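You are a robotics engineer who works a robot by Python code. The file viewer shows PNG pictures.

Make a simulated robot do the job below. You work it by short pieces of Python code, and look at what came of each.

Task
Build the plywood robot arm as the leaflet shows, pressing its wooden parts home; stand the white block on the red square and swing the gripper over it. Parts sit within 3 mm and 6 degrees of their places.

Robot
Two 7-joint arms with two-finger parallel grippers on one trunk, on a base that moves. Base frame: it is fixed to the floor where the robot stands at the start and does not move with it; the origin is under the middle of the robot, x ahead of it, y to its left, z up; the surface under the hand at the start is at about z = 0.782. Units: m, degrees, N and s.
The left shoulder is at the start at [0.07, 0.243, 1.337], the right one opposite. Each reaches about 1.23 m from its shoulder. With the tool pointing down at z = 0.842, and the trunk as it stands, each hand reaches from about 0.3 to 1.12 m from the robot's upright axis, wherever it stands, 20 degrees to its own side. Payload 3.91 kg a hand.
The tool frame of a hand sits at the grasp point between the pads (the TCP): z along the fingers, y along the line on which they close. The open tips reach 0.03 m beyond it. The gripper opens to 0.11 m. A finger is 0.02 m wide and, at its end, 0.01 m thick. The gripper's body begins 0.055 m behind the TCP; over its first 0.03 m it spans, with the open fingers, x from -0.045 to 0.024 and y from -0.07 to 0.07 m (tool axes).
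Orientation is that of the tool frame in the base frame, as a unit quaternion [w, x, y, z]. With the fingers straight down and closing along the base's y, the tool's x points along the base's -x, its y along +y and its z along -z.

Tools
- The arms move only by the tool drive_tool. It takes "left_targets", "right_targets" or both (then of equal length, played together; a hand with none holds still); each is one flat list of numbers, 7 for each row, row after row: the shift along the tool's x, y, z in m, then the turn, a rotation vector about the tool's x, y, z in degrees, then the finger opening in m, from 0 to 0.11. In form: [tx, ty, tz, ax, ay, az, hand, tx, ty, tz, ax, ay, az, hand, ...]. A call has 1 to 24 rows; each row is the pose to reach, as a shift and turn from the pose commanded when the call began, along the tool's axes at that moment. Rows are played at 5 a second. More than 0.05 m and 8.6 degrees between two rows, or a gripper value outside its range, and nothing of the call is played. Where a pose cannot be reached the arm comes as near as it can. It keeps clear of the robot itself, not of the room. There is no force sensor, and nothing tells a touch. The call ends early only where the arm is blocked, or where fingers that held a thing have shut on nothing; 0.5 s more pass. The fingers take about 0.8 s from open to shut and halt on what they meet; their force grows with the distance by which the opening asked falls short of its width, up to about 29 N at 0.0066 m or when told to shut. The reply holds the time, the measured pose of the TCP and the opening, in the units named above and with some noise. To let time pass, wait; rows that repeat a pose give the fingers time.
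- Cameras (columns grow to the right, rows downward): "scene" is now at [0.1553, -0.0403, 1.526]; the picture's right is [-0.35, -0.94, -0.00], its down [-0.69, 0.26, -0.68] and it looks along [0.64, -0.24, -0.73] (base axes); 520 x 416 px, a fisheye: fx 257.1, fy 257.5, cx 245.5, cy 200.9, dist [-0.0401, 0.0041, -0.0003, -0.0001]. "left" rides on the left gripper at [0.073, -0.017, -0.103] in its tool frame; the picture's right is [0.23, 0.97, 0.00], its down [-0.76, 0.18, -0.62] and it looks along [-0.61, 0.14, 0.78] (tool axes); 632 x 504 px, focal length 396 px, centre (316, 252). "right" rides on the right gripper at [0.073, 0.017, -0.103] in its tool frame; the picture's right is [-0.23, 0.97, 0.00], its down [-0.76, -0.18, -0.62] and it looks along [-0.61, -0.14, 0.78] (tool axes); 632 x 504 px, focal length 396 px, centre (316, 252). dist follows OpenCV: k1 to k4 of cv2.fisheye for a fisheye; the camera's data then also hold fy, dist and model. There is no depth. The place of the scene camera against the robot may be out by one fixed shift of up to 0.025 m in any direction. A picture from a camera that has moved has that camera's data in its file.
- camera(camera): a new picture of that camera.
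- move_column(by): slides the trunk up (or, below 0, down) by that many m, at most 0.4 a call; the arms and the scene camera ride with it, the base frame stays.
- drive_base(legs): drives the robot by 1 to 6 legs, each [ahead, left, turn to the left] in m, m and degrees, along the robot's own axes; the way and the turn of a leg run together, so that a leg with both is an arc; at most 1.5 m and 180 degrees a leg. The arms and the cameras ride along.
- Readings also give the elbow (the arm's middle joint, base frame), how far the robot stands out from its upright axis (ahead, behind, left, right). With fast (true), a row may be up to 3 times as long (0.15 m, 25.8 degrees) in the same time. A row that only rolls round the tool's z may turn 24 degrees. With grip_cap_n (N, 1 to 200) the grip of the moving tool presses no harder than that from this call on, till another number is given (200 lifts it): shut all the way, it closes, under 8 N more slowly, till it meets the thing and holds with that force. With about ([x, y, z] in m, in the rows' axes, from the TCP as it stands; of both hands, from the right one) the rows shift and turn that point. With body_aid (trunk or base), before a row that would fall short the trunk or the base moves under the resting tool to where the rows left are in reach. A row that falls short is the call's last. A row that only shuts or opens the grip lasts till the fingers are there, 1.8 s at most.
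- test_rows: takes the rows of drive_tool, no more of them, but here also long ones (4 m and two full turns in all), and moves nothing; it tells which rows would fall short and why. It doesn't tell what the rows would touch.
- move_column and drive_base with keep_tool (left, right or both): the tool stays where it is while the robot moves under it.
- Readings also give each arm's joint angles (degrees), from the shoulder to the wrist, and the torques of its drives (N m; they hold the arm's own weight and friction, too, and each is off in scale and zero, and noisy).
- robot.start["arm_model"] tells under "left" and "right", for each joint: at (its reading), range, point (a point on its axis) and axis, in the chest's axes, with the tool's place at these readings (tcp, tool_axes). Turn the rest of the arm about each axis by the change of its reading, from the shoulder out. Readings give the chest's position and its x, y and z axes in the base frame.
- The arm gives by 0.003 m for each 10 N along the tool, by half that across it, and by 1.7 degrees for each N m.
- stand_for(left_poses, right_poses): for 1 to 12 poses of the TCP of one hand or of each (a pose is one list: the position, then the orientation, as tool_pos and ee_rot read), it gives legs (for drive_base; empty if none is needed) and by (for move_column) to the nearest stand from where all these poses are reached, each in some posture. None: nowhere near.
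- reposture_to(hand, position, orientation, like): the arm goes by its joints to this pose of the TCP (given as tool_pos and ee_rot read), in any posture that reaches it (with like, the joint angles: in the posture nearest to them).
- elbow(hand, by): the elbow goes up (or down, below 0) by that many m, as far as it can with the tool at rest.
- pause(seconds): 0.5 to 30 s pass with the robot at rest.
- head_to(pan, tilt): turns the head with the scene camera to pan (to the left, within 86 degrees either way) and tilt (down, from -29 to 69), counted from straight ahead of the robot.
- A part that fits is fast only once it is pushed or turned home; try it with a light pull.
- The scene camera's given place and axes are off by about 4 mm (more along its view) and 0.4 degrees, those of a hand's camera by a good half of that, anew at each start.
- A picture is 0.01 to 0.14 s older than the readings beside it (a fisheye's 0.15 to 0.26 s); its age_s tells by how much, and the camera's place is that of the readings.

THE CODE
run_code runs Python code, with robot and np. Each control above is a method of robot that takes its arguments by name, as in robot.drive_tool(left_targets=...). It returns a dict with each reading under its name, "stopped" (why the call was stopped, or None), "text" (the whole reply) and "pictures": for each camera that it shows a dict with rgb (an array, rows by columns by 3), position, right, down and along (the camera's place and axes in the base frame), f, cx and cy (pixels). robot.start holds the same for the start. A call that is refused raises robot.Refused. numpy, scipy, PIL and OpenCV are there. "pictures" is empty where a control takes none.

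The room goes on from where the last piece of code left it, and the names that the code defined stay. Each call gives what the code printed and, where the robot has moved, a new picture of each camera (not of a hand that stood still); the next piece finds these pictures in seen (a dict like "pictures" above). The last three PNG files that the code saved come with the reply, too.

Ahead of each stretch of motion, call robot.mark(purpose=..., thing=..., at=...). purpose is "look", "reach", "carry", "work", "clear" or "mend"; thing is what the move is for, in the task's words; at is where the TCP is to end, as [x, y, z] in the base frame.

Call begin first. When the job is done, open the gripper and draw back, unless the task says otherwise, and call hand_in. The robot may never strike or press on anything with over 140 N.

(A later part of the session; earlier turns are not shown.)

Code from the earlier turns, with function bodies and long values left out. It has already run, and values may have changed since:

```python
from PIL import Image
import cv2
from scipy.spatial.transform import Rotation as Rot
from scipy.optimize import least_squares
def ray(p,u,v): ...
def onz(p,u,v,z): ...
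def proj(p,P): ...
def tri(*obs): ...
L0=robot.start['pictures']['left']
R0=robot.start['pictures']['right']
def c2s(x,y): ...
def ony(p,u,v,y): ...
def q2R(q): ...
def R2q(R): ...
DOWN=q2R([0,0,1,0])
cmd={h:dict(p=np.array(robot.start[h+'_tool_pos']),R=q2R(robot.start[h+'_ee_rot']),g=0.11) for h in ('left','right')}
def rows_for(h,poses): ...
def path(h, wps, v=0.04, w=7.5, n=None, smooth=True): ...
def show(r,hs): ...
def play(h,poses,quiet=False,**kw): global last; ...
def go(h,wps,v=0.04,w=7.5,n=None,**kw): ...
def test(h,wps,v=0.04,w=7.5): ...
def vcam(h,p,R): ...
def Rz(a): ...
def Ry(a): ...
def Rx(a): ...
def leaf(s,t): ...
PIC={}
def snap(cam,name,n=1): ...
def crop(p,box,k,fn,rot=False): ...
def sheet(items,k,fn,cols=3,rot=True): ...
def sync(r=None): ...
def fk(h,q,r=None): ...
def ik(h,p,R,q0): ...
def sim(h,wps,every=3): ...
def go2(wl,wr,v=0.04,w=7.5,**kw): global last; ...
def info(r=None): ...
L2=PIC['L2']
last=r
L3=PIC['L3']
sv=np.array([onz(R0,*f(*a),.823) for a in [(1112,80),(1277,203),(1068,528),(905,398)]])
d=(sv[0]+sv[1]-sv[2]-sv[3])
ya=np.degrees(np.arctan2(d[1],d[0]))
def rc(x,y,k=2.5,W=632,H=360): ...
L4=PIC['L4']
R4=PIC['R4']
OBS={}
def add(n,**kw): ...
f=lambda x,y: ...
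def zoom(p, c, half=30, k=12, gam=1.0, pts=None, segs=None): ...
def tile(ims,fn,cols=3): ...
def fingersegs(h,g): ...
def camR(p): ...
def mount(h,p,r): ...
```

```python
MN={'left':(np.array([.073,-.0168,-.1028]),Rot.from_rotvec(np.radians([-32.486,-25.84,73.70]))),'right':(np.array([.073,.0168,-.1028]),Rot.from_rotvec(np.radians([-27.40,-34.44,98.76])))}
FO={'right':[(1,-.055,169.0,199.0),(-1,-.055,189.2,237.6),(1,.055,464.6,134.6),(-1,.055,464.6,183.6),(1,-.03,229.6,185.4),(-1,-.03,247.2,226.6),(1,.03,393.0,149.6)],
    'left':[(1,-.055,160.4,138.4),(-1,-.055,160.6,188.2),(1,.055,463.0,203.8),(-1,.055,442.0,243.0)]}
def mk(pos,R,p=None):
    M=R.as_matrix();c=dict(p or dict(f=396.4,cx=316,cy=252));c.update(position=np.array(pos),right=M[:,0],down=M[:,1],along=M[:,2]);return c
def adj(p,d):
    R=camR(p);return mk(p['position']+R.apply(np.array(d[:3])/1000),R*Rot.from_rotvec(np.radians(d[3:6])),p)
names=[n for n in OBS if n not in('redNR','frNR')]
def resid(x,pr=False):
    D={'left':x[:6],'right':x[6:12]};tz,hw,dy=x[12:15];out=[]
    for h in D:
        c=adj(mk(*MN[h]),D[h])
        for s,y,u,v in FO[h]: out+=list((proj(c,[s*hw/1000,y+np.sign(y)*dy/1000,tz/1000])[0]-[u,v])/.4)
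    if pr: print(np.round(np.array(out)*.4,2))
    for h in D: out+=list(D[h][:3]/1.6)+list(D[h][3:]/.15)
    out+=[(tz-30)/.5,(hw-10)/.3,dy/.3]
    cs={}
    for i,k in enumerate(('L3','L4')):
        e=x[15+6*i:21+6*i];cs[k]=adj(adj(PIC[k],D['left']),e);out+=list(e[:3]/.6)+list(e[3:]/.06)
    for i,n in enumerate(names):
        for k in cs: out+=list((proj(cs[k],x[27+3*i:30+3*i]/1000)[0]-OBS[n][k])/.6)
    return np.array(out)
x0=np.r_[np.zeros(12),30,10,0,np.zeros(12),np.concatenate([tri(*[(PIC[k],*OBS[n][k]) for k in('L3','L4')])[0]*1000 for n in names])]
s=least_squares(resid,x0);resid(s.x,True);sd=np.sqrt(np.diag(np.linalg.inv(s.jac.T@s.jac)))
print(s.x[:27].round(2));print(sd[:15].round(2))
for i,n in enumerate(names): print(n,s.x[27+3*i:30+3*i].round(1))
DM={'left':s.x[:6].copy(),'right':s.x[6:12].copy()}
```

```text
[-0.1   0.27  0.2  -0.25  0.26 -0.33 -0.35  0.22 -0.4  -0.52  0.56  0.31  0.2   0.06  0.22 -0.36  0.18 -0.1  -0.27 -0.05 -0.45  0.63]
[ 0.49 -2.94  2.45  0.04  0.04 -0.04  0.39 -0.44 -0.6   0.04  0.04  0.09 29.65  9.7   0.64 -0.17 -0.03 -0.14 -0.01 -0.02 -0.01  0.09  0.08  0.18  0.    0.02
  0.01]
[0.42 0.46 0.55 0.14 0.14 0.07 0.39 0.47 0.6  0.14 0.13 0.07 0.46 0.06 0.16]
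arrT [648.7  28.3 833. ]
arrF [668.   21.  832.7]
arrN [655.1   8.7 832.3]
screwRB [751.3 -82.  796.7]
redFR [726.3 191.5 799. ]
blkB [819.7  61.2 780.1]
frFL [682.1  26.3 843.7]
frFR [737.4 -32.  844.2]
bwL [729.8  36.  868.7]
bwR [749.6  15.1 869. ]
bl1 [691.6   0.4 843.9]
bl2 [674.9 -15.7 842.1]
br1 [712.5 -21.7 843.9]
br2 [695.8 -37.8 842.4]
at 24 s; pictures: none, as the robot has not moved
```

```python
from scipy.ndimage import map_coordinates, gaussian_filter
def C(name):
    p=PIC[name];h='left' if name[0]=='L' else 'right'
    return adj(p,DM[h])
def box_edges(lo,hi):
    E=[]
    for ax in range(3):
        o=[i for i in range(3) if i!=ax]
        for a in (lo,hi):
            for b in (lo,hi):
                p=np.zeros(3);p[o[0]]=a[o[0]];p[o[1]]=b[o[1]];q=p.copy();p[ax]=lo[ax];q[ax]=hi[ax];E.append((p,q))
    return E
def samp(E,n=12,m=.12):
    t=np.linspace(m,1-m,n)[:,None]
    P=np.concatenate([np.array(a)+t*(np.array(b)-np.array(a)) for a,b in E]);T=np.concatenate([np.tile((np.array(b)-np.array(a))/np.linalg.norm(np.array(b)-np.array(a)),(n,1)) for a,b in E])
    return P,T
def circ(c,r,ax=2,n=60,a0=0,a1=360):
    a=np.radians(np.linspace(a0,a1,n,endpoint=False)+(a1-a0)/n/2);e1=np.eye(3)[(ax+1)%3];e2=np.eye(3)[(ax+2)%3]
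    return np.array(c)+r*(np.outer(np.cos(a),e1)+np.outer(np.sin(a),e2)),np.outer(-np.sin(a),e1)+np.outer(np.cos(a),e2)
def cat(*L): return np.concatenate([a for a,b in L]),np.concatenate([b for a,b in L])
def hidden(P,o,boxes,eps=.15):
    H=np.zeros(len(P),bool);D=o-P
    for lo,hi in boxes:
        with np.errstate(all='ignore'):
            t0=(np.array(lo)+eps-P)/D;t1=(np.array(hi)-eps-P)/D
        a=np.minimum(t0,t1).max(1);b=np.maximum(t0,t1).min(1);H|=(a<b)&(b>0)&(a<1)
    return H
def find_edges(p,uv,nrm,rad,thr=3):
    if 'g' not in p: p['g']=255*(p['rgb']/255.)**.7
    s=np.arange(-rad-1,rad+1.01,.25);X=uv[:,None,:]+s[None,:,None]*nrm[:,None,:];tn=np.stack([-nrm[:,1],nrm[:,0]],1)
    I=0
    for o in (-1,0,1):
        Y=X+o*tn[:,None,:]
        I=I+np.stack([map_coordinates(p['g'][...,c],[Y[...,1]-.5,Y[...,0]-.5],order=1,mode='nearest') for c in range(3)],-1)/3
    G=np.linalg.norm(gaussian_filter(I,(0,2,0),order=(0,1,0)),axis=-1)*4
    pk=np.zeros_like(G,bool);pk[:,1:-1]=(G[:,1:-1]>=G[:,:-2])&(G[:,1:-1]>G[:,2:]);pk&=np.abs(s)<=rad
    sc=G*pk*np.exp(-.5*(s/rad)**2);j=sc.argmax(1).clip(1,len(s)-2);i=np.arange(len(uv))
    a,b,c=G[i,j-1],G[i,j],G[i,j+1];off=s[j]+.25*np.clip(.5*(a-c)/np.minimum(a-2*b+c,-1e-9),-1,1)
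    ok=(sc.max(1)>thr)&(uv[:,0]>3)&(uv[:,1]>3)&(uv[:,0]<629)&(uv[:,1]<500)
    return uv+off[:,None]*nrm,ok
def efit(model,x0,sig,views,rads=(4,2.5,1.5,1.5),pr=True,extra=None,thr=3):
    # model(params,view)->(P,T,visible) in mm, world; params with a sigma are free
    x=dict(x0);free=[k for k in sig];cs={v:C(v) for v in views}
    for rad in rads:
        D={}
        for v,c in cs.items():
            P,T,vis=model(x,v);uv=proj(c,P/1000);t=proj(c,(P+.1*T)/1000)-uv;t/=np.linalg.norm(t,axis=1)[:,None]+1e-12;n=np.stack([t[:,1],-t[:,0]],1)
            e,ok=find_edges(PIC[v],uv,n,rad,thr);ok&=vis
            if 'mask' in PIC[v]: ok&=~PIC[v]['mask'][uv[:,1].clip(0,503).astype(int),uv[:,0].clip(0,631).astype(int)]
            D[v]=(e,n,ok)
        def f(z,split=False):
            y=dict(x);y.update(zip(free,z));out=[]
            for v,c in cs.items():
                e,n,ok=D[v];r=((proj(c,model(y,v)[0][ok]/1000)-e[ok])*n[ok]).sum(1)
                out.append(r if split else np.sign(r)*np.sqrt(np.log1p((r/.4)**2))*.5)
            if split: return out
            return np.r_[np.concatenate(out),[(y[k]-x0[k])/sig[k] for k in free],extra(y) if extra else []]
        s=least_squares(f,[x[k] for k in free],max_nfev=25);x.update(zip(free,s.x))
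    sd=np.sqrt(np.diag(np.linalg.inv(s.jac.T@s.jac)))
    if pr:
        print(' '.join(f'{k}={x[k]:.2f}({d:.2f})' for k,d in zip(free,sd)))
        print({v:(len(r),round(float(np.median(np.abs(r))),2)) for v,r in zip(views,f(s.x,True))})
    return x
def overlay(model,x,v,half=None,size=750,gam=.8,c=None):
    P,T,vis=model(x,v);uv=proj(C(v),P[vis]/1000);uv=uv[(uv[:,0]>0)&(uv[:,0]<632)&(uv[:,1]>0)&(uv[:,1]<400)]
    if c is None: c=(uv.min(0)+uv.max(0))/2
    half=half or int((uv.max(0)-uv.min(0)).max()/2+8);k=max(1,int(size/(2*half)))
    a=zoom(PIC[v],c,half,k,gam);x0,y0=int(c[0]-half),int(c[1]-half)
    for q in uv: cv2.circle(a,(int((q[0]-x0)*k),int((q[1]-y0)*k)),1,(0,255,255),-1)
    return a
def pose(x,v,pre=''):
    g=lambda k:x.get(pre+k,0)+x.get(pre+k+'_'+v,0)
    return np.array([g('x'),g('y'),g('z')])+np.array([x.get(k+v,0) for k in('ox','oy','oz')]),Rz(g('yaw'))*Ry(g('ry'))*Rx(g('rx'))
def place(PT,x,v,boxes=(),pre='',vis=None):
    t,R=pose(x,v,pre);P,T=PT;o=R.inv().apply(C_pos(v)*1000-t)
    V=~hidden(P,o,boxes)
    if vis is not None: V&=vis
    return R.apply(P)+t,R.apply(T),V
_cp={}
def C_pos(v):
    if v not in _cp: _cp[v]=C(v)['position']
    return _cp[v]
def rect(x0,x1,y0,y1,z): return [([x0,y0,z],[x1,y0,z]),([x1,y0,z],[x1,y1,z]),([x1,y1,z],[x0,y1,z]),([x0,y1,z],[x0,y0,z])]
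def tt_boxes(x):
    H=x['H'];L,W,l,w=x['L'],x['W'],x['l'],x['w']
    return [([-W,-L,0],[W,-l,H]),([-W,l,0],[W,L,H]),([-W,-l,0],[-w,l,H]),([w,-l,0],[W,l,H]),([-x['bw'],x['b0'],0],[x['bw'],l,x['bh']]),([-x['bw'],-l,0],[x['bw'],-x['b1'],x['bh']]),
      ([W,x['sw'],0],[x['sl'],x['sW'],x['sh']]),([W,-x['sW'],0],[x['sl'],-x['sw'],x['sh']]),([x['sl'],-x['sW'],0],[x['sL'],x['sW'],x['sH']])]
def tt_model(x,v):
    H=x['H'];L,W,l,w=x['L'],x['W'],x['l'],x['w'];B=tt_boxes(x)
    E=box_edges([-W,-L,0],[W,L,H])[:8]+box_edges([-w,-l,0],[w,l,H])[:8]
    for b in B[4:6]: E+=box_edges(*b)[:8]
    for b in B[6:8]: E+=box_edges(*b)[:4]
    E+=box_edges(*B[8])[4:]
    return place(cat(samp(E,10),circ([0,0,0],x['rad'],n=120)),x,v,B)
TT=dict(x=694,y=-18.7,z=833,yaw=43.6,H=11,L=40,W=22.5,l=36,w=18.5,bw=11.7,b0=15.3,b1=15.3,bh=10,sw=11,sW=14,sh=11,sl=62,sL=66,sH=36,rad=70)
TT=efit(tt_model,TT,dict(x=3,y=3,z=2,yaw=2,H=2,L=2,W=2,l=2,w=2,bw=2,b0=2,b1=2,bh=2,sw=2,sW=2,sh=2,sl=4,sL=4,sH=3,rad=5,oxL3=.7,oyL3=.7,ozL3=.7),['L3','L4'],rads=(6,4,2.5,1.5,1.5))
tile([overlay(tt_model,TT,v,size=1000) for v in('L3','L4')],'a.png')
```

```text
Traceback (most recent call last):
  File "code21", line 97, in <module>
    TT=efit(tt_model,TT,dict(x=3,y=3,z=2,yaw=2,H=2,L=2,W=2,l=2,w=2,bw=2,b0=2,b1=2,bh=2,sw=2,sW=2,sh=2,sl=4,sL=4,sH=3,rad=5,oxL3=.7,oyL3=.7,ozL3=.7),['L3','L4'],rads=(6,4,2.5,1.5,1.5))
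  File "code21", line 59, in efit
    s=least_squares(f,[x[k] for k in free],max_nfev=25);x.update(zip(free,s.x))
                       ~^^^
KeyError: 'oxL3'
at 24 s; pictures: none, as the robot has not moved
```

```python
_efit=efit
def efit(model,x0,sig,views,**kw): return _efit(model,{**{k:0. for k in sig},**x0},sig,views,**kw)
import time;t0=time.time()
TT=efit(tt_model,TT,dict(x=3,y=3,z=2,yaw=2,H=2,L=2,W=2,l=2,w=2,bw=2,b0=2,b1=2,bh=2,sw=2,sW=2,sh=2,sl=4,sL=4,sH=3,rad=5,oxL3=.7,oyL3=.7,ozL3=.7),['L3','L4'],rads=(6,4,2.5,1.5,1.5))
tile([overlay(tt_model,TT,v,size=1000) for v in('L3','L4')],'a.png'); print(time.time()-t0)
```

```text
x=693.23(0.24) y=-19.05(0.36) z=833.81(1.01) yaw=43.68(0.05) H=10.91(0.19) L=40.48(0.24) W=22.63(0.14) l=35.90(0.21) w=19.25(0.12) bw=11.82(0.08) b0=15.20(0.13) b1=15.43(0.12) bh=11.17(0.19) sw=10.65(0.10) sW=14.28(0.10) sh=11.80(0.59) sl=61.31(0.37) sL=64.98(0.42) sH=34.79(0.32) rad=68.65(0.39) oxL3=0.21(0.11) oyL3=0.93(0.27) ozL3=-0.63(0.53)
{'L3': (397, 0.14), 'L4': (421, 0.14)}
4.903536081314087
at 24 s; pictures: a.png
```

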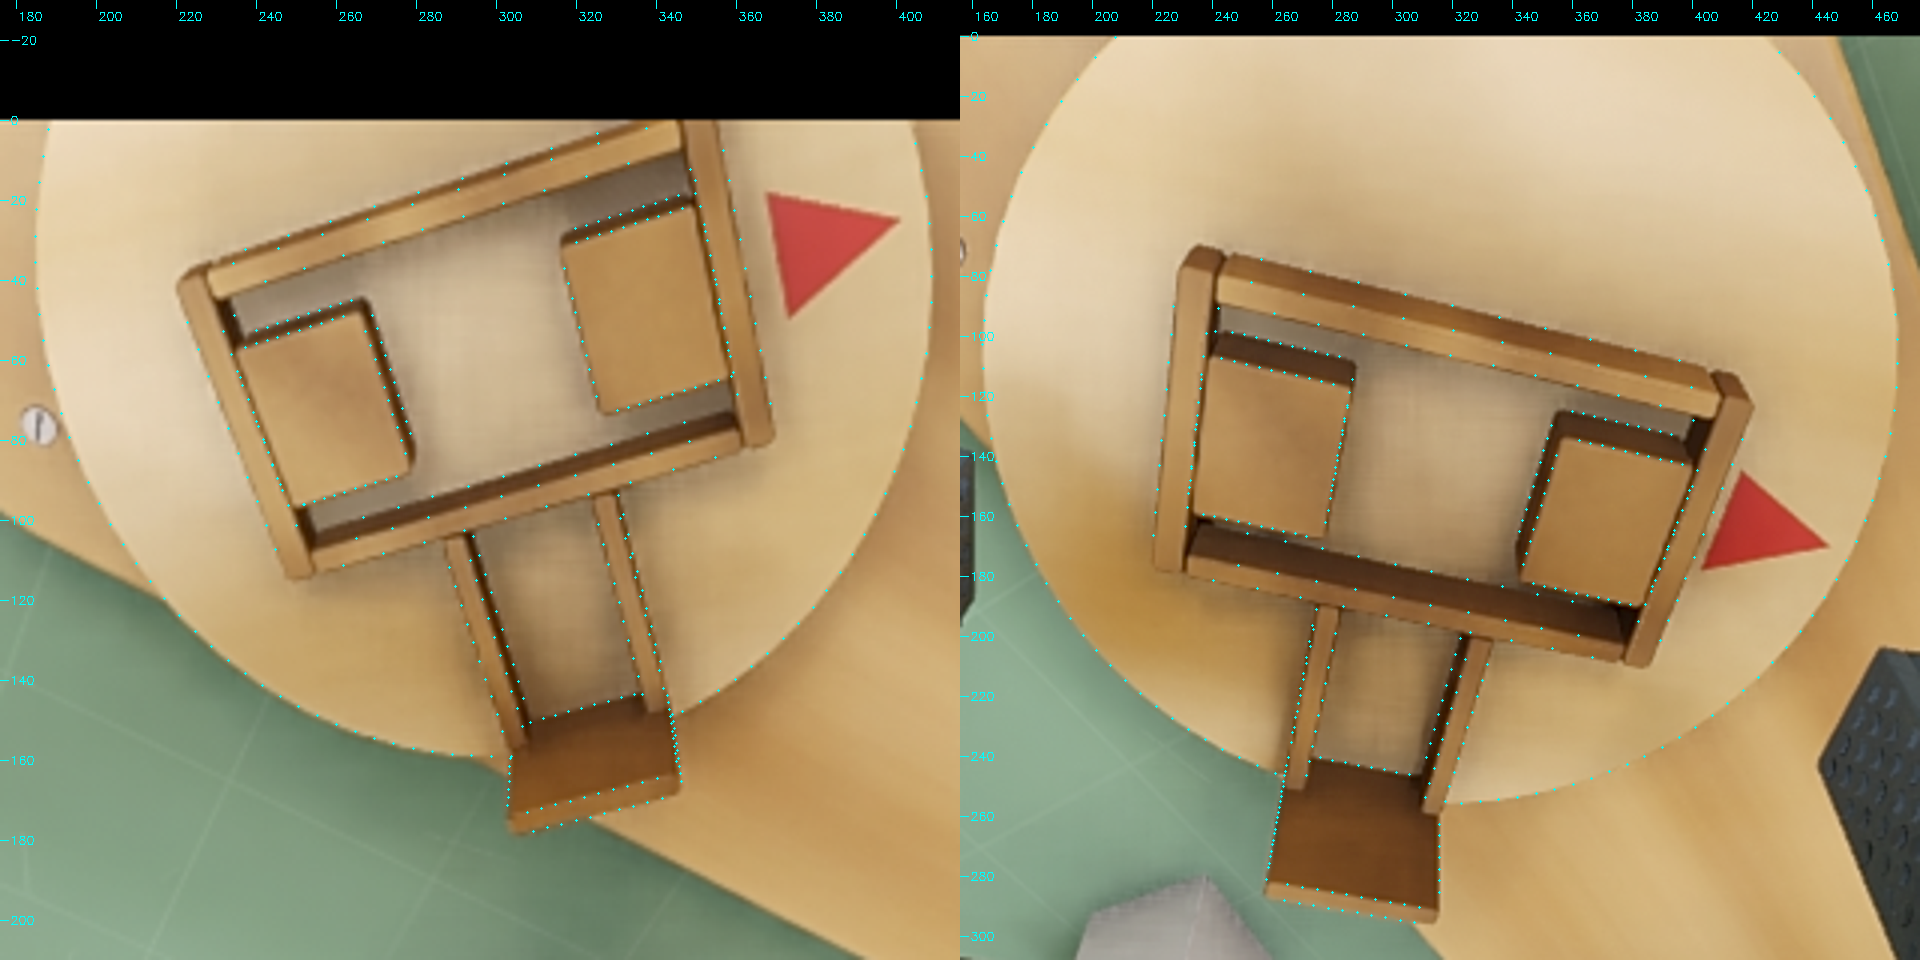

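```python
def tcpc(name):
    h='left' if name[0]=='L' else 'right';p=PIC[name];R=camR(p)*MN[h][1].inv();return p['position']-R.apply(MN[h][0]),R
def sq_model(x,v): a=x['a'];return place(samp(rect(-a,a,-a,a,0),15),x,v)
q=np.array([onz(C('L3'),*rc(*a),.798) for a in [(235,328),(344,391),(220,518),(107,443)]]);print(q)
SQ=efit(sq_model,dict(x=q[:,0].mean()*1000,y=q[:,1].mean()*1000,z=798,yaw=-2,a=25),dict(x=3,y=3,yaw=3,a=3),['L3'])
print('bearing',np.degrees(np.arctan2(SQ['y']-TT['y'],SQ['x']-TT['x']))-90, tcpc('L4')[0])
def aim(h,name,p,R=None):
    # command that takes the TCP, as the hand camera's picture `name` (taken at the present pose) places it, to p,R
    a,Ra=tcpc(name);return cmd[h]['p']+np.array(p)-a,(None if R is None else R*Ra.inv()*cmd[h]['R'])
pt,_=aim('left','L4',[.6935,-.0188,.866])
r=go('left',[(pt,None,.10)],v=.025)
crop(snap('left','L5',4),(0,0,632,360),2.5,'a.png',True);print(tcpc('L5')[0])
TT5=efit(tt_model,TT,dict(x=3,y=3,z=2,yaw=2),['L5'])
```

```text
[[0.7278 0.2482 0.798 ]
 [0.7263 0.1925 0.798 ]
 [0.671  0.1938 0.798 ]
 [0.6724 0.2497 0.798 ]]
x=699.38(0.12) y=221.20(0.16) yaw=-1.32(0.42) a=28.01(0.10)
{'L3': (60, 0.05)}
bearing -1.4678049887283322 [ 0.6945 -0.0182  0.9104]
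left t 24.6 pos [ 0.6949 -0.02    0.8638] err mm [-1.1 -1.4 -1.8] rot err [ 0.11  0.04 -0.06] grip 0.0999 stop None
[ 0.6953 -0.0204  0.8646]
x=693.56(0.03) y=-18.95(0.04) z=833.66(0.07) yaw=43.76(0.06)
{'L5': (375, 0.27)}
at 25 s; pictures: scene, left, a.png
```

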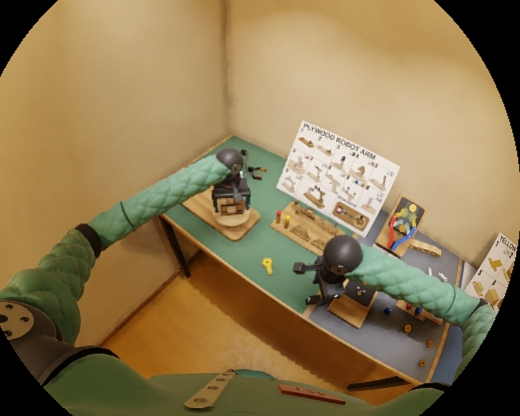

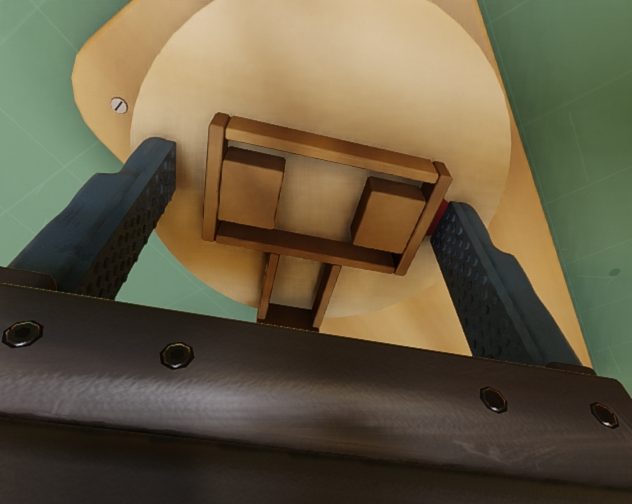

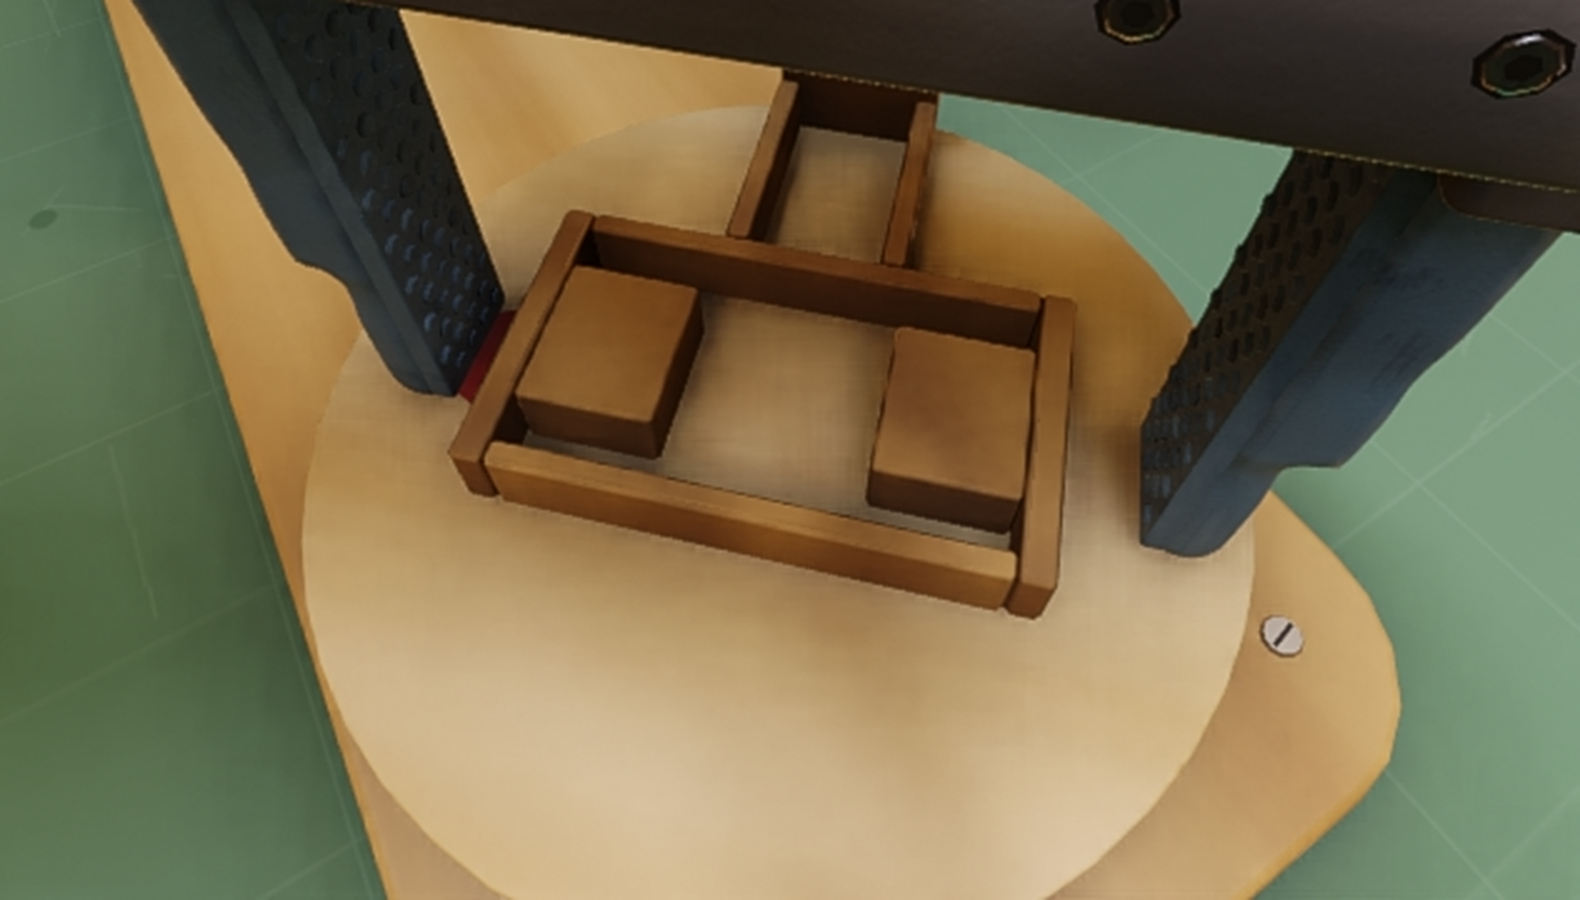

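```python
pt,_=aim('left','L5',[.6935,-.019,.8665])
robot.mark(purpose='work',thing='turntable: turn its arrow to the red square',at=[.6935,-.019,.8665])
r=play('left',[(pt,cmd['left']['R'],.088),(pt,cmd['left']['R'],0.0)],grip_cap_n=10)
snap('left','L6',2);print(tcpc('L6')[0]);TT6=efit(tt_model,TT,dict(x=3,y=3,z=2,yaw=2),['L6'])
r=go('left',[(None,Rz(-1.45-TT6['yaw'])*cmd['left']['R'],None)],w=6)
crop(snap('left','L7',4),(0,0,632,360),2.5,'a.png',True);print(tcpc('L7')[0])
TT7=efit(tt_model,dict(TT,yaw=-1.4),dict(x=3,y=3,z=2,yaw=2),['L7'],rads=(6,4,2.5,1.5))
```

```text
left t 26.5 pos [ 0.6924 -0.0189  0.8672] err mm [-1.8 -1.7 -0.4] rot err [ 0.15 -0.06 -0.06] grip 0.081 stop None
[ 0.6954 -0.0188  0.867 ]
x=694.99(0.03) y=-18.99(0.04) z=833.62(0.08) yaw=43.63(0.06)
{'L6': (372, 0.28)}
left t 28.6 pos [ 0.6927 -0.0193  0.8671] err mm [-1.5 -2.1 -0.5] rot err [-0.23  0.    0.34] grip 0.081 stop None
[ 0.6937 -0.0191  0.8671]
x=693.25(0.05) y=-19.19(0.03) z=833.81(0.07) yaw=-1.31(0.06)
{'L7': (377, 0.25)}
at 29 s; pictures: scene, left, a.png
```

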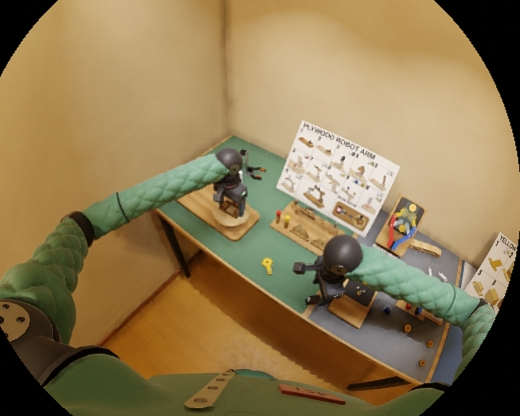

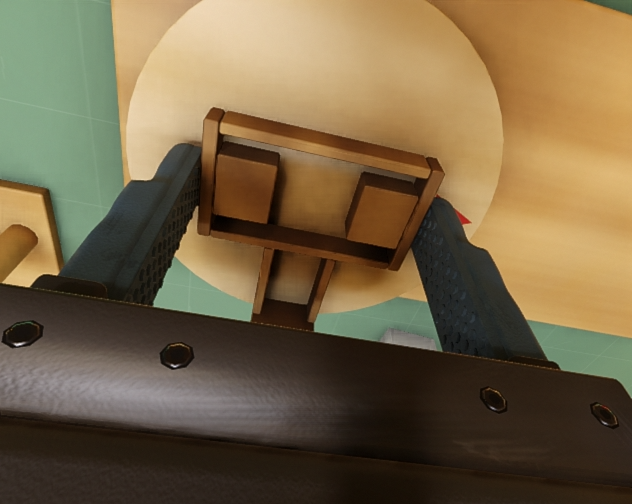

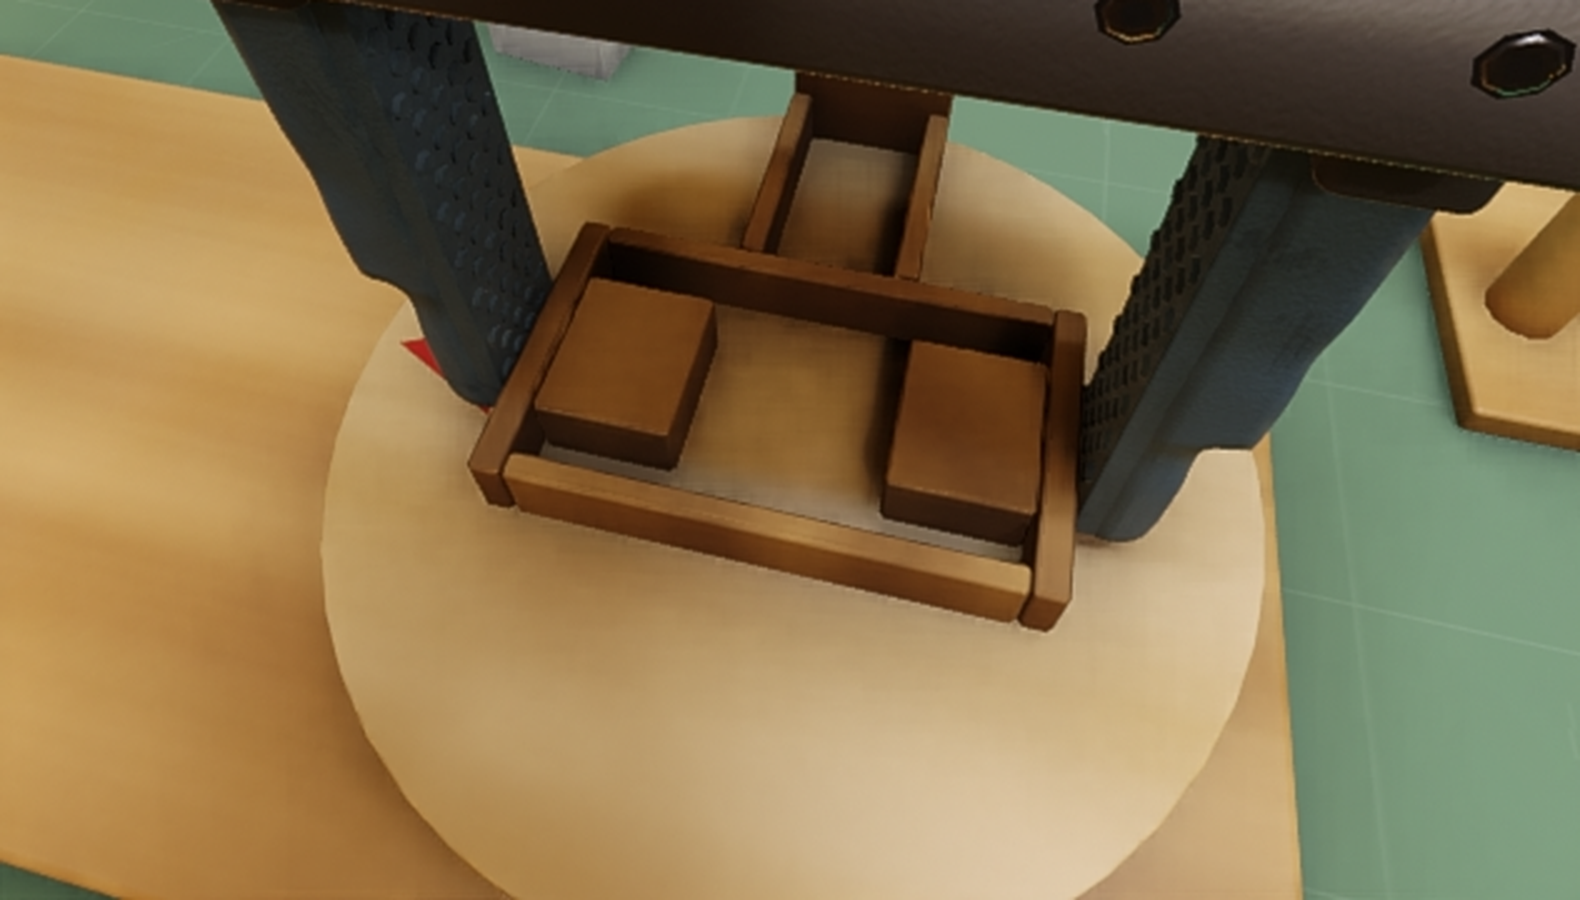

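```python
def offs(vs,s=.8): return {k+v:s for v in vs for k in('ox','oy','oz')}
def strip(x): return {k:v for k,v in x.items() if k[:2] not in('ox','oy','oz') and '_' not in k}
vs=['L3','L4','L5','L7']
dims=dict(H=1,L=1,W=1,l=1,w=1,bw=1,b0=1,b1=1,bh=1,sw=1,sW=1,sh=1,sl=1,sL=1,sH=1,rad=2)
TTa=efit(tt_model,dict(strip(TT),yaw_L7=-45),dict(x=3,y=3,z=3,yaw=2,yaw_L7=1,**dims,**offs(vs)),vs,rads=(2.5,1.5,1.5))
TT=strip(TTa);TT['yaw']+=TTa['yaw_L7']
def sv_boxes(x): return [([-x['a']+x['f'],-x['b'],0],[x['a'],x['b'],x['h']]),([-x['a'],-x['b'],0],[-x['a']+x['f']+1,x['b'],x['fh']])]
def sv_model(x,v):
    B=sv_boxes(x);E=box_edges(*B[0])+box_edges(*B[1])[4:6]+box_edges(*B[1])[8:10]
    return place(samp(E,10),x,v,B+[([-x['a']+1,-8,x['h']-19],[-x['a']+x['f']+1,8,x['h']-3])])
SV=efit(sv_model,dict(x=583,y=-430.7,z=781,yaw=-47.5,a=18.5,b=9.7,h=40,f=4,fh=8),dict(x=3,y=3,yaw=2,a=2,b=1,h=4,f=2,fh=3,**offs(['R0'],1.2)),['R0','R4'],rads=(5,3,2,1.5),thr=2)
tile([overlay(sv_model,SV,v,size=900,gam=.5) for v in('R0','R4')],'a.png')
```

```text
x=693.29(0.47) y=-18.90(0.44) z=833.92(0.93) yaw=43.71(0.04) yaw_L7=-45.00(0.07) H=10.91(0.10) L=40.37(0.20) W=22.62(0.12) l=35.78(0.18) w=19.22(0.10) bw=11.85(0.07) b0=15.20(0.09) b1=15.31(0.10) bh=11.16(0.10) sw=10.63(0.07) sW=14.27(0.08) sh=11.75(0.29) sl=61.37(0.31) sL=64.93(0.36) sH=34.64(0.24) rad=68.53(0.33) oxL3=0.08(0.40) oyL3=0.76(0.41) ozL3=-0.32(0.61) oxL4=-0.12(0.40) oyL4=-0.26(0.41) ozL4=0.20(0.41) oxL5=0.20(0.40) oyL5=-0.16(0.42) ozL5=-0.00(0.45) oxL7=-0.16(0.41) oyL7=-0.33(0.41) ozL7=0.13(0.45)
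{'L3': (396, 0.15), 'L4': (422, 0.14), 'L5': (376, 0.24), 'L7': (377, 0.24)}
x=582.87(0.14) y=-429.20(0.22) yaw=-49.84(0.26) a=18.06(0.17) b=9.21(0.07) h=43.89(0.79) f=3.14(0.22) fh=9.09(0.80) oxR0=-1.01(0.26) oyR0=-0.91(0.23) ozR0=-0.10(1.12)
{'R0': (108, 0.36), 'R4': (114, 0.31)}
at 29 s; pictures: a.png
```

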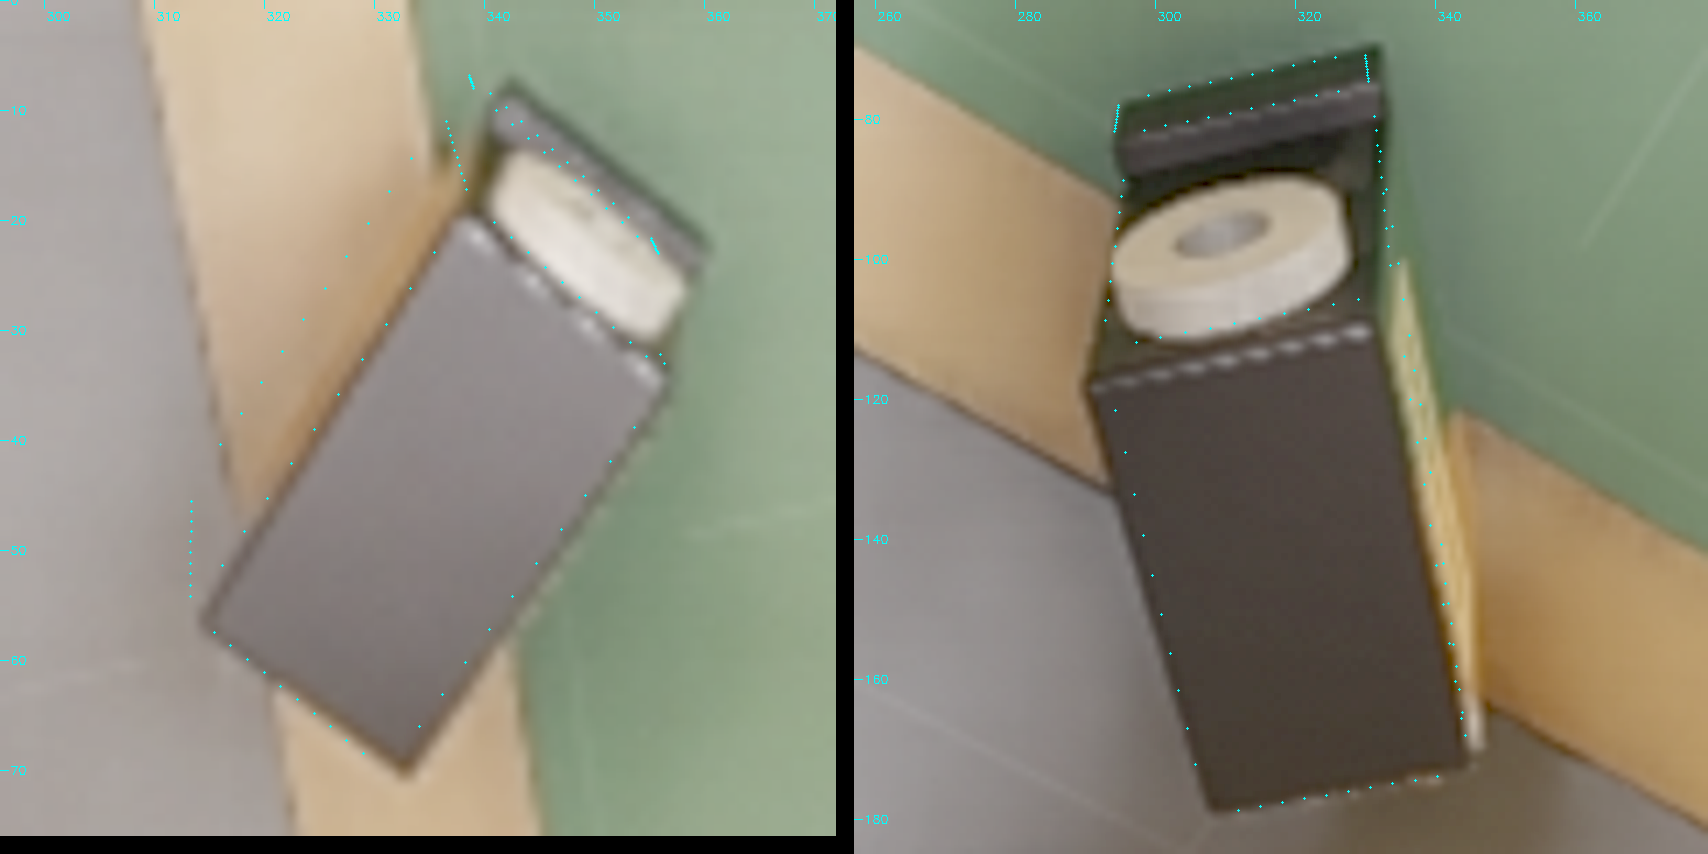

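```python
def pfit(obs,x0,sig,pr=True):
    x0={**{k:0. for k in sig},**x0};free=list(sig);cs={v:C(v) for v,_,_ in obs}
    def f(z):
        y=dict(x0);y.update(zip(free,z));out=[]
        for v,P,uv in obs:
            t,R=pose(y,v);out+=list((proj(cs[v],(R.apply(np.array(eval(P,{'np':np},y),float))+t)/1000)[0]-uv)/.5)
        return np.r_[out,[(y[k]-x0[k])/sig[k] for k in free]]
    s=least_squares(f,[x0[k] for k in free]);x=dict(x0);x.update(zip(free,s.x));sd=np.sqrt(np.diag(np.linalg.inv(s.jac.T@s.jac)))
    if pr: print(' '.join(f'{k}={x[k]:.2f}({d:.2f})' for k,d in zip(free,sd)));print(' res',(s.fun[:2*len(obs)]*.5).round(1))
    return x
ob=[('R4','-a+f,-b,h',(290.1,118)),('R4','-a+f,b,h',(331.1,109.7)),('R4','a,-b,h',(308,179.4)),('R4','a,b,h',(345,172.6)),('R4','-a,-b,0',(294.7,77.7)),('R4','-a,b,0',(332.1,69.1)),('R4','-a,-b,fh',(294.3,83)),('R4','-a,b,fh',(332.6,75)),('R4','-a+f,b,fh',(332.6,79.8))]
SV=pfit(ob,dict(x=583,y=-430.7,z=781.5,yaw=-47.5,a=18.5,b=9.7,h=40,f=4,fh=8),dict(x=3,y=3,z=1,yaw=3,a=2,b=1,h=4,f=2,fh=3))
def hand_pts(h,p,R,g):
    def B(lo,hi,n=(5,7,5)): return np.stack(np.meshgrid(*[np.linspace(a,b,k) for a,b,k in zip(lo,hi,n)]),-1).reshape(-1,3)
    s=1 if h=='right' else -1
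    P=[B([-.045,-.075,-.135],[.03,.075,-.055],(7,13,7)),B([-.05,-.05,-.24],[.05,.05,-.135]),B([.03,s*.017-.022,-.145],[.105,s*.017+.022,-.088])]
    for k in(-1,1): P+=[B([-.01,k*g/2,0],[.01,k*(g/2+.012),.03],(3,2,4)),B([-.013,k*g/2,-.055],[.013,k*(g/2+.022),0],(3,3,6))]
    return R.apply(np.concatenate(P))+p
from scipy.spatial import cKDTree
def gap(a,b): return round(float(cKDTree(hand_pts('left',*a)).query(hand_pts('right',*b))[0].min()),3)
def view_pose(h,target,R,dist,uv):
    c=vcam(h,np.zeros(3),R);o,d=ray(c,*uv);return np.array(target)-d*dist-o
RO=Rz(-52)*Ry(-35)*DOWN
pO=view_pose('left',[.705,-.019,.85],RO,.27,(305,170));print(pO,hand_pts('left',pO,RO,.11).min(0),vcam('left',pO,RO)['position'])
for nm,b in dict(servo=([.735,-.02,.88],DOWN,.03),servoHi=([.735,-.02,.93],DOWN,.03),cheek=([.678,-.019,.90],Rz(90)*DOWN,.03),arm=([.693,0.01,.97],Rz(90)*DOWN,.04)).items(): print(nm,gap((pO,RO,.11),b))
sim('left',[([.6935,-.019,.90],None,.1),(pO,RO,.11)])
```

```text
x=581.67(0.24) y=-427.27(0.38) z=781.48(0.99) yaw=-48.75(0.28) a=15.99(0.25) b=9.21(0.10) h=51.59(0.95) f=2.44(0.26) fh=9.57(0.83)
 res [ 1.2 -0.1  3.6 -0.9 -1.3  0.4  0.9 -0.2  0.2 -0.1 -2.1  0.8 -0.2 -0.  -2.1 -0.  -1.2  0.3]
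[0.6286 0.071  0.9362] [0.4792 0.0097 0.9059] [0.5432 0.1548 0.9785]
servo 0.037
servoHi 0.039
cheek 0.015
arm 0.012
2 [ 0.6802 -0.0005  0.9074] [ 47.  42. -60. 104.  61. -89.  12.] elbow [0.1888 0.18   1.0632] res 0.0
5 [0.6564 0.0325 0.9207] [ 44.  49. -55. 106.  70. -76. -12.] elbow [0.1222 0.2018 1.0779] res 0.0
8 [0.6326 0.0655 0.934 ] [ 40.  54. -50. 104.  85. -67. -41.] elbow [0.0704 0.2108 1.088 ] res 0.0
9 [0.6286 0.071  0.9362] [ 39.  55. -49. 104.  88. -67. -47.] elbow [0.064  0.2112 1.0887] res 0.0
at 29 s; pictures: none, as the robot has not moved
```

```python
ob2=ob+[('R0','-a+f,-b,h',(296+465/11,19.3)),('R0','-a+f,b,h',(296+670/11,34.5)),('R0','a,-b,h',(296+198/11,56.7)),('R0','a,b,h',(296+408/11,70.8))]
SV=pfit(ob2,dict(x=583,y=-430.7,z=781,yaw=-47.5,a=18.5,b=9.7,h=40,f=4,fh=8),dict(x=3,y=3,z=1,yaw=3,rx=5,ry=5,a=2,b=1,h=4,f=2,fh=3,**offs(['R0'],1.2)))
SV=efit(sv_model,SV,dict(x=3,y=3,z=.5,yaw=2,rx=2,ry=2,a=1,b=1,h=2,f=2,fh=2,**offs(['R0'],1.2)),['R0','R4'],rads=(2,1.5),thr=2)
tile([overlay(sv_model,SV,v,size=700,gam=.5) for v in('R0','R4')],'a.png')
RO=Rz(-52)*Ry(-38)*DOWN
pO=view_pose('left',[.705,-.019,.85],RO,.30,(305,170));print(pO,hand_pts('left',pO,RO,.11).min(0),vcam('left',pO,RO)['position'])
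for nm,b in dict(servo=([.735,-.02,.88],DOWN,.03),servoHi=([.735,-.02,.93],DOWN,.03),cheek=([.678,-.019,.90],Rz(90)*DOWN,.03),arm=([.693,0.01,.97],Rz(90)*DOWN,.04)).items(): print(nm,gap((pO,RO,.11),b))
```

```text
x=583.49(0.26) y=-427.49(0.34) z=781.38(0.96) yaw=-47.14(0.30) rx=4.01(0.44) ry=5.58(0.90) a=17.88(0.26) b=9.55(0.09) h=39.91(1.30) f=2.50(0.29) fh=7.19(0.63) oxR0=-0.58(0.30) oyR0=2.05(0.55) ozR0=-0.20(1.15)
 res [-0.4  0.1  0.5 -0.2 -0.1 -0.2  0.2  0.2  0.8 -0.2 -0.2  0.2  0.   0.1 -0.9 -0.2  0.1  0.  -0.4 -0.2  0.3  0.5  0.1 -0.2 -0.3  0.1]
x=583.75(0.20) y=-427.51(0.27) z=781.33(0.49) yaw=-46.88(0.26) rx=4.02(0.22) ry=4.92(0.66) a=18.01(0.21) b=9.85(0.06) h=40.11(0.62) f=2.71(0.47) fh=7.10(0.54) oxR0=-0.79(0.24) oyR0=1.78(0.23) ozR0=0.06(1.10)
{'R0': (115, 0.23), 'R4': (118, 0.12)}
[0.6075 0.0943 0.9428] [0.4529 0.0322 0.913 ] [0.5208 0.1797 0.9788]
servo 0.065
servoHi 0.072
cheek 0.039
arm 0.038
at 29 s; pictures: a.png
```

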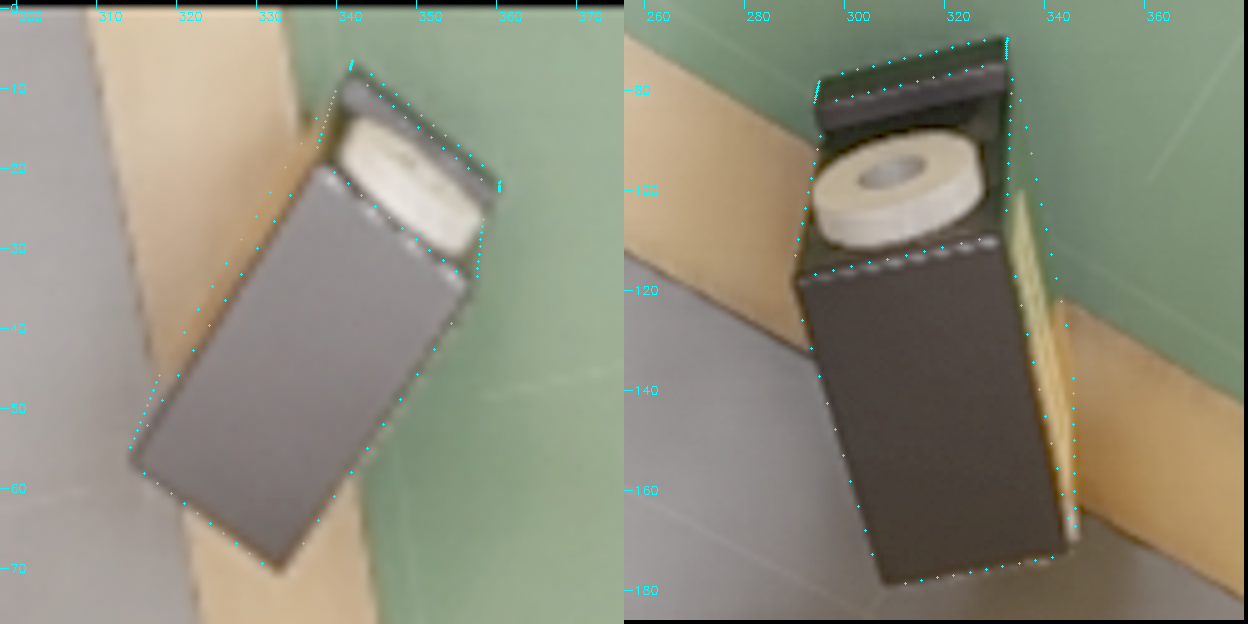

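```python
SV['ry']=4.4
t,Rs=pose(SV,'R4');pg=(t+Rs.apply([0.5,0,49]))/1000;Rg=Rs*DOWN
robot.mark(purpose='clear',thing='turntable',at=list(pO))
c=cmd['left']
r=play('left',[(c['p'],c['R'],.10)],quiet=True,grip_cap_n=200)
r=go('left',[(c['p']+[0,0,.03],None,.11),(pO,RO,.11)])
robot.mark(purpose='reach',thing='black servo',at=list(pg))
r=go('right',[(pg+Rs.apply([0,0,.025]),Rg,.045),(pg,Rg,.04)],v=.025)
info()
snap('left','L8',4);snap('right','R8',4);print(tcpc('R8')[0],pg)
SV8=efit(sv_model,strip(SV),dict(x=3,y=3,z=1,yaw=2,rx=2,ry=2,a=1,b=1,h=2,f=2,fh=2,**offs(['R4','R8'],.8)),['R4','R8'],rads=(4,3,2,1.5),thr=2)
TT8=efit(tt_model,TT,dict(x=3,y=3,z=2,yaw=2),['L8'])
tile([overlay(sv_model,SV8,'R8',size=700,gam=.5),overlay(tt_model,TT8,'L8',size=900)],'a.png')
```

```text
left t 32.6 pos [0.6074 0.0952 0.9421] err mm [-0.1  0.9 -0.7] rot err [-0.15 -0.37  0.19] grip 0.11 stop None
right t 34.4 pos [ 0.584  -0.4307  0.8296] err mm [-0.1  2.3 -0.4] rot err [-0.05 -0.27  0.2 ] grip 0.0413 stop None
left [36.5, 59.0, -47.3, 105.1, 92.9, -63.6, -50.7] elbow [0.0304, 0.2164, 1.1105]
right [27.8, 49.2, -65.8, 132.3, -137.0, 88.6, -32.5] elbow [0.6446, -0.954, 1.0063]
[ 0.5833 -0.4317  0.8295] [ 0.5841 -0.433   0.83  ]
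x=583.39(0.61) y=-426.77(0.66) z=781.26(0.96) yaw=-46.66(0.17) rx=4.10(0.19) ry=5.23(0.58) a=17.89(0.23) b=9.84(0.07) h=40.25(0.74) f=3.19(0.36) fh=7.04(0.35) oxR4=0.26(0.56) oyR4=-0.59(0.56) ozR4=0.17(0.69) oxR8=-0.28(0.56) oyR8=0.64(0.56) ozR8=-0.21(0.59)
{'R4': (116, 0.13), 'R8': (117, 0.12)}
x=693.17(0.26) y=-17.96(0.27) z=834.15(0.18) yaw=-1.15(0.19)
{'L8': (389, 0.39)}
at 34 s; pictures: scene, right, left, a.png
```

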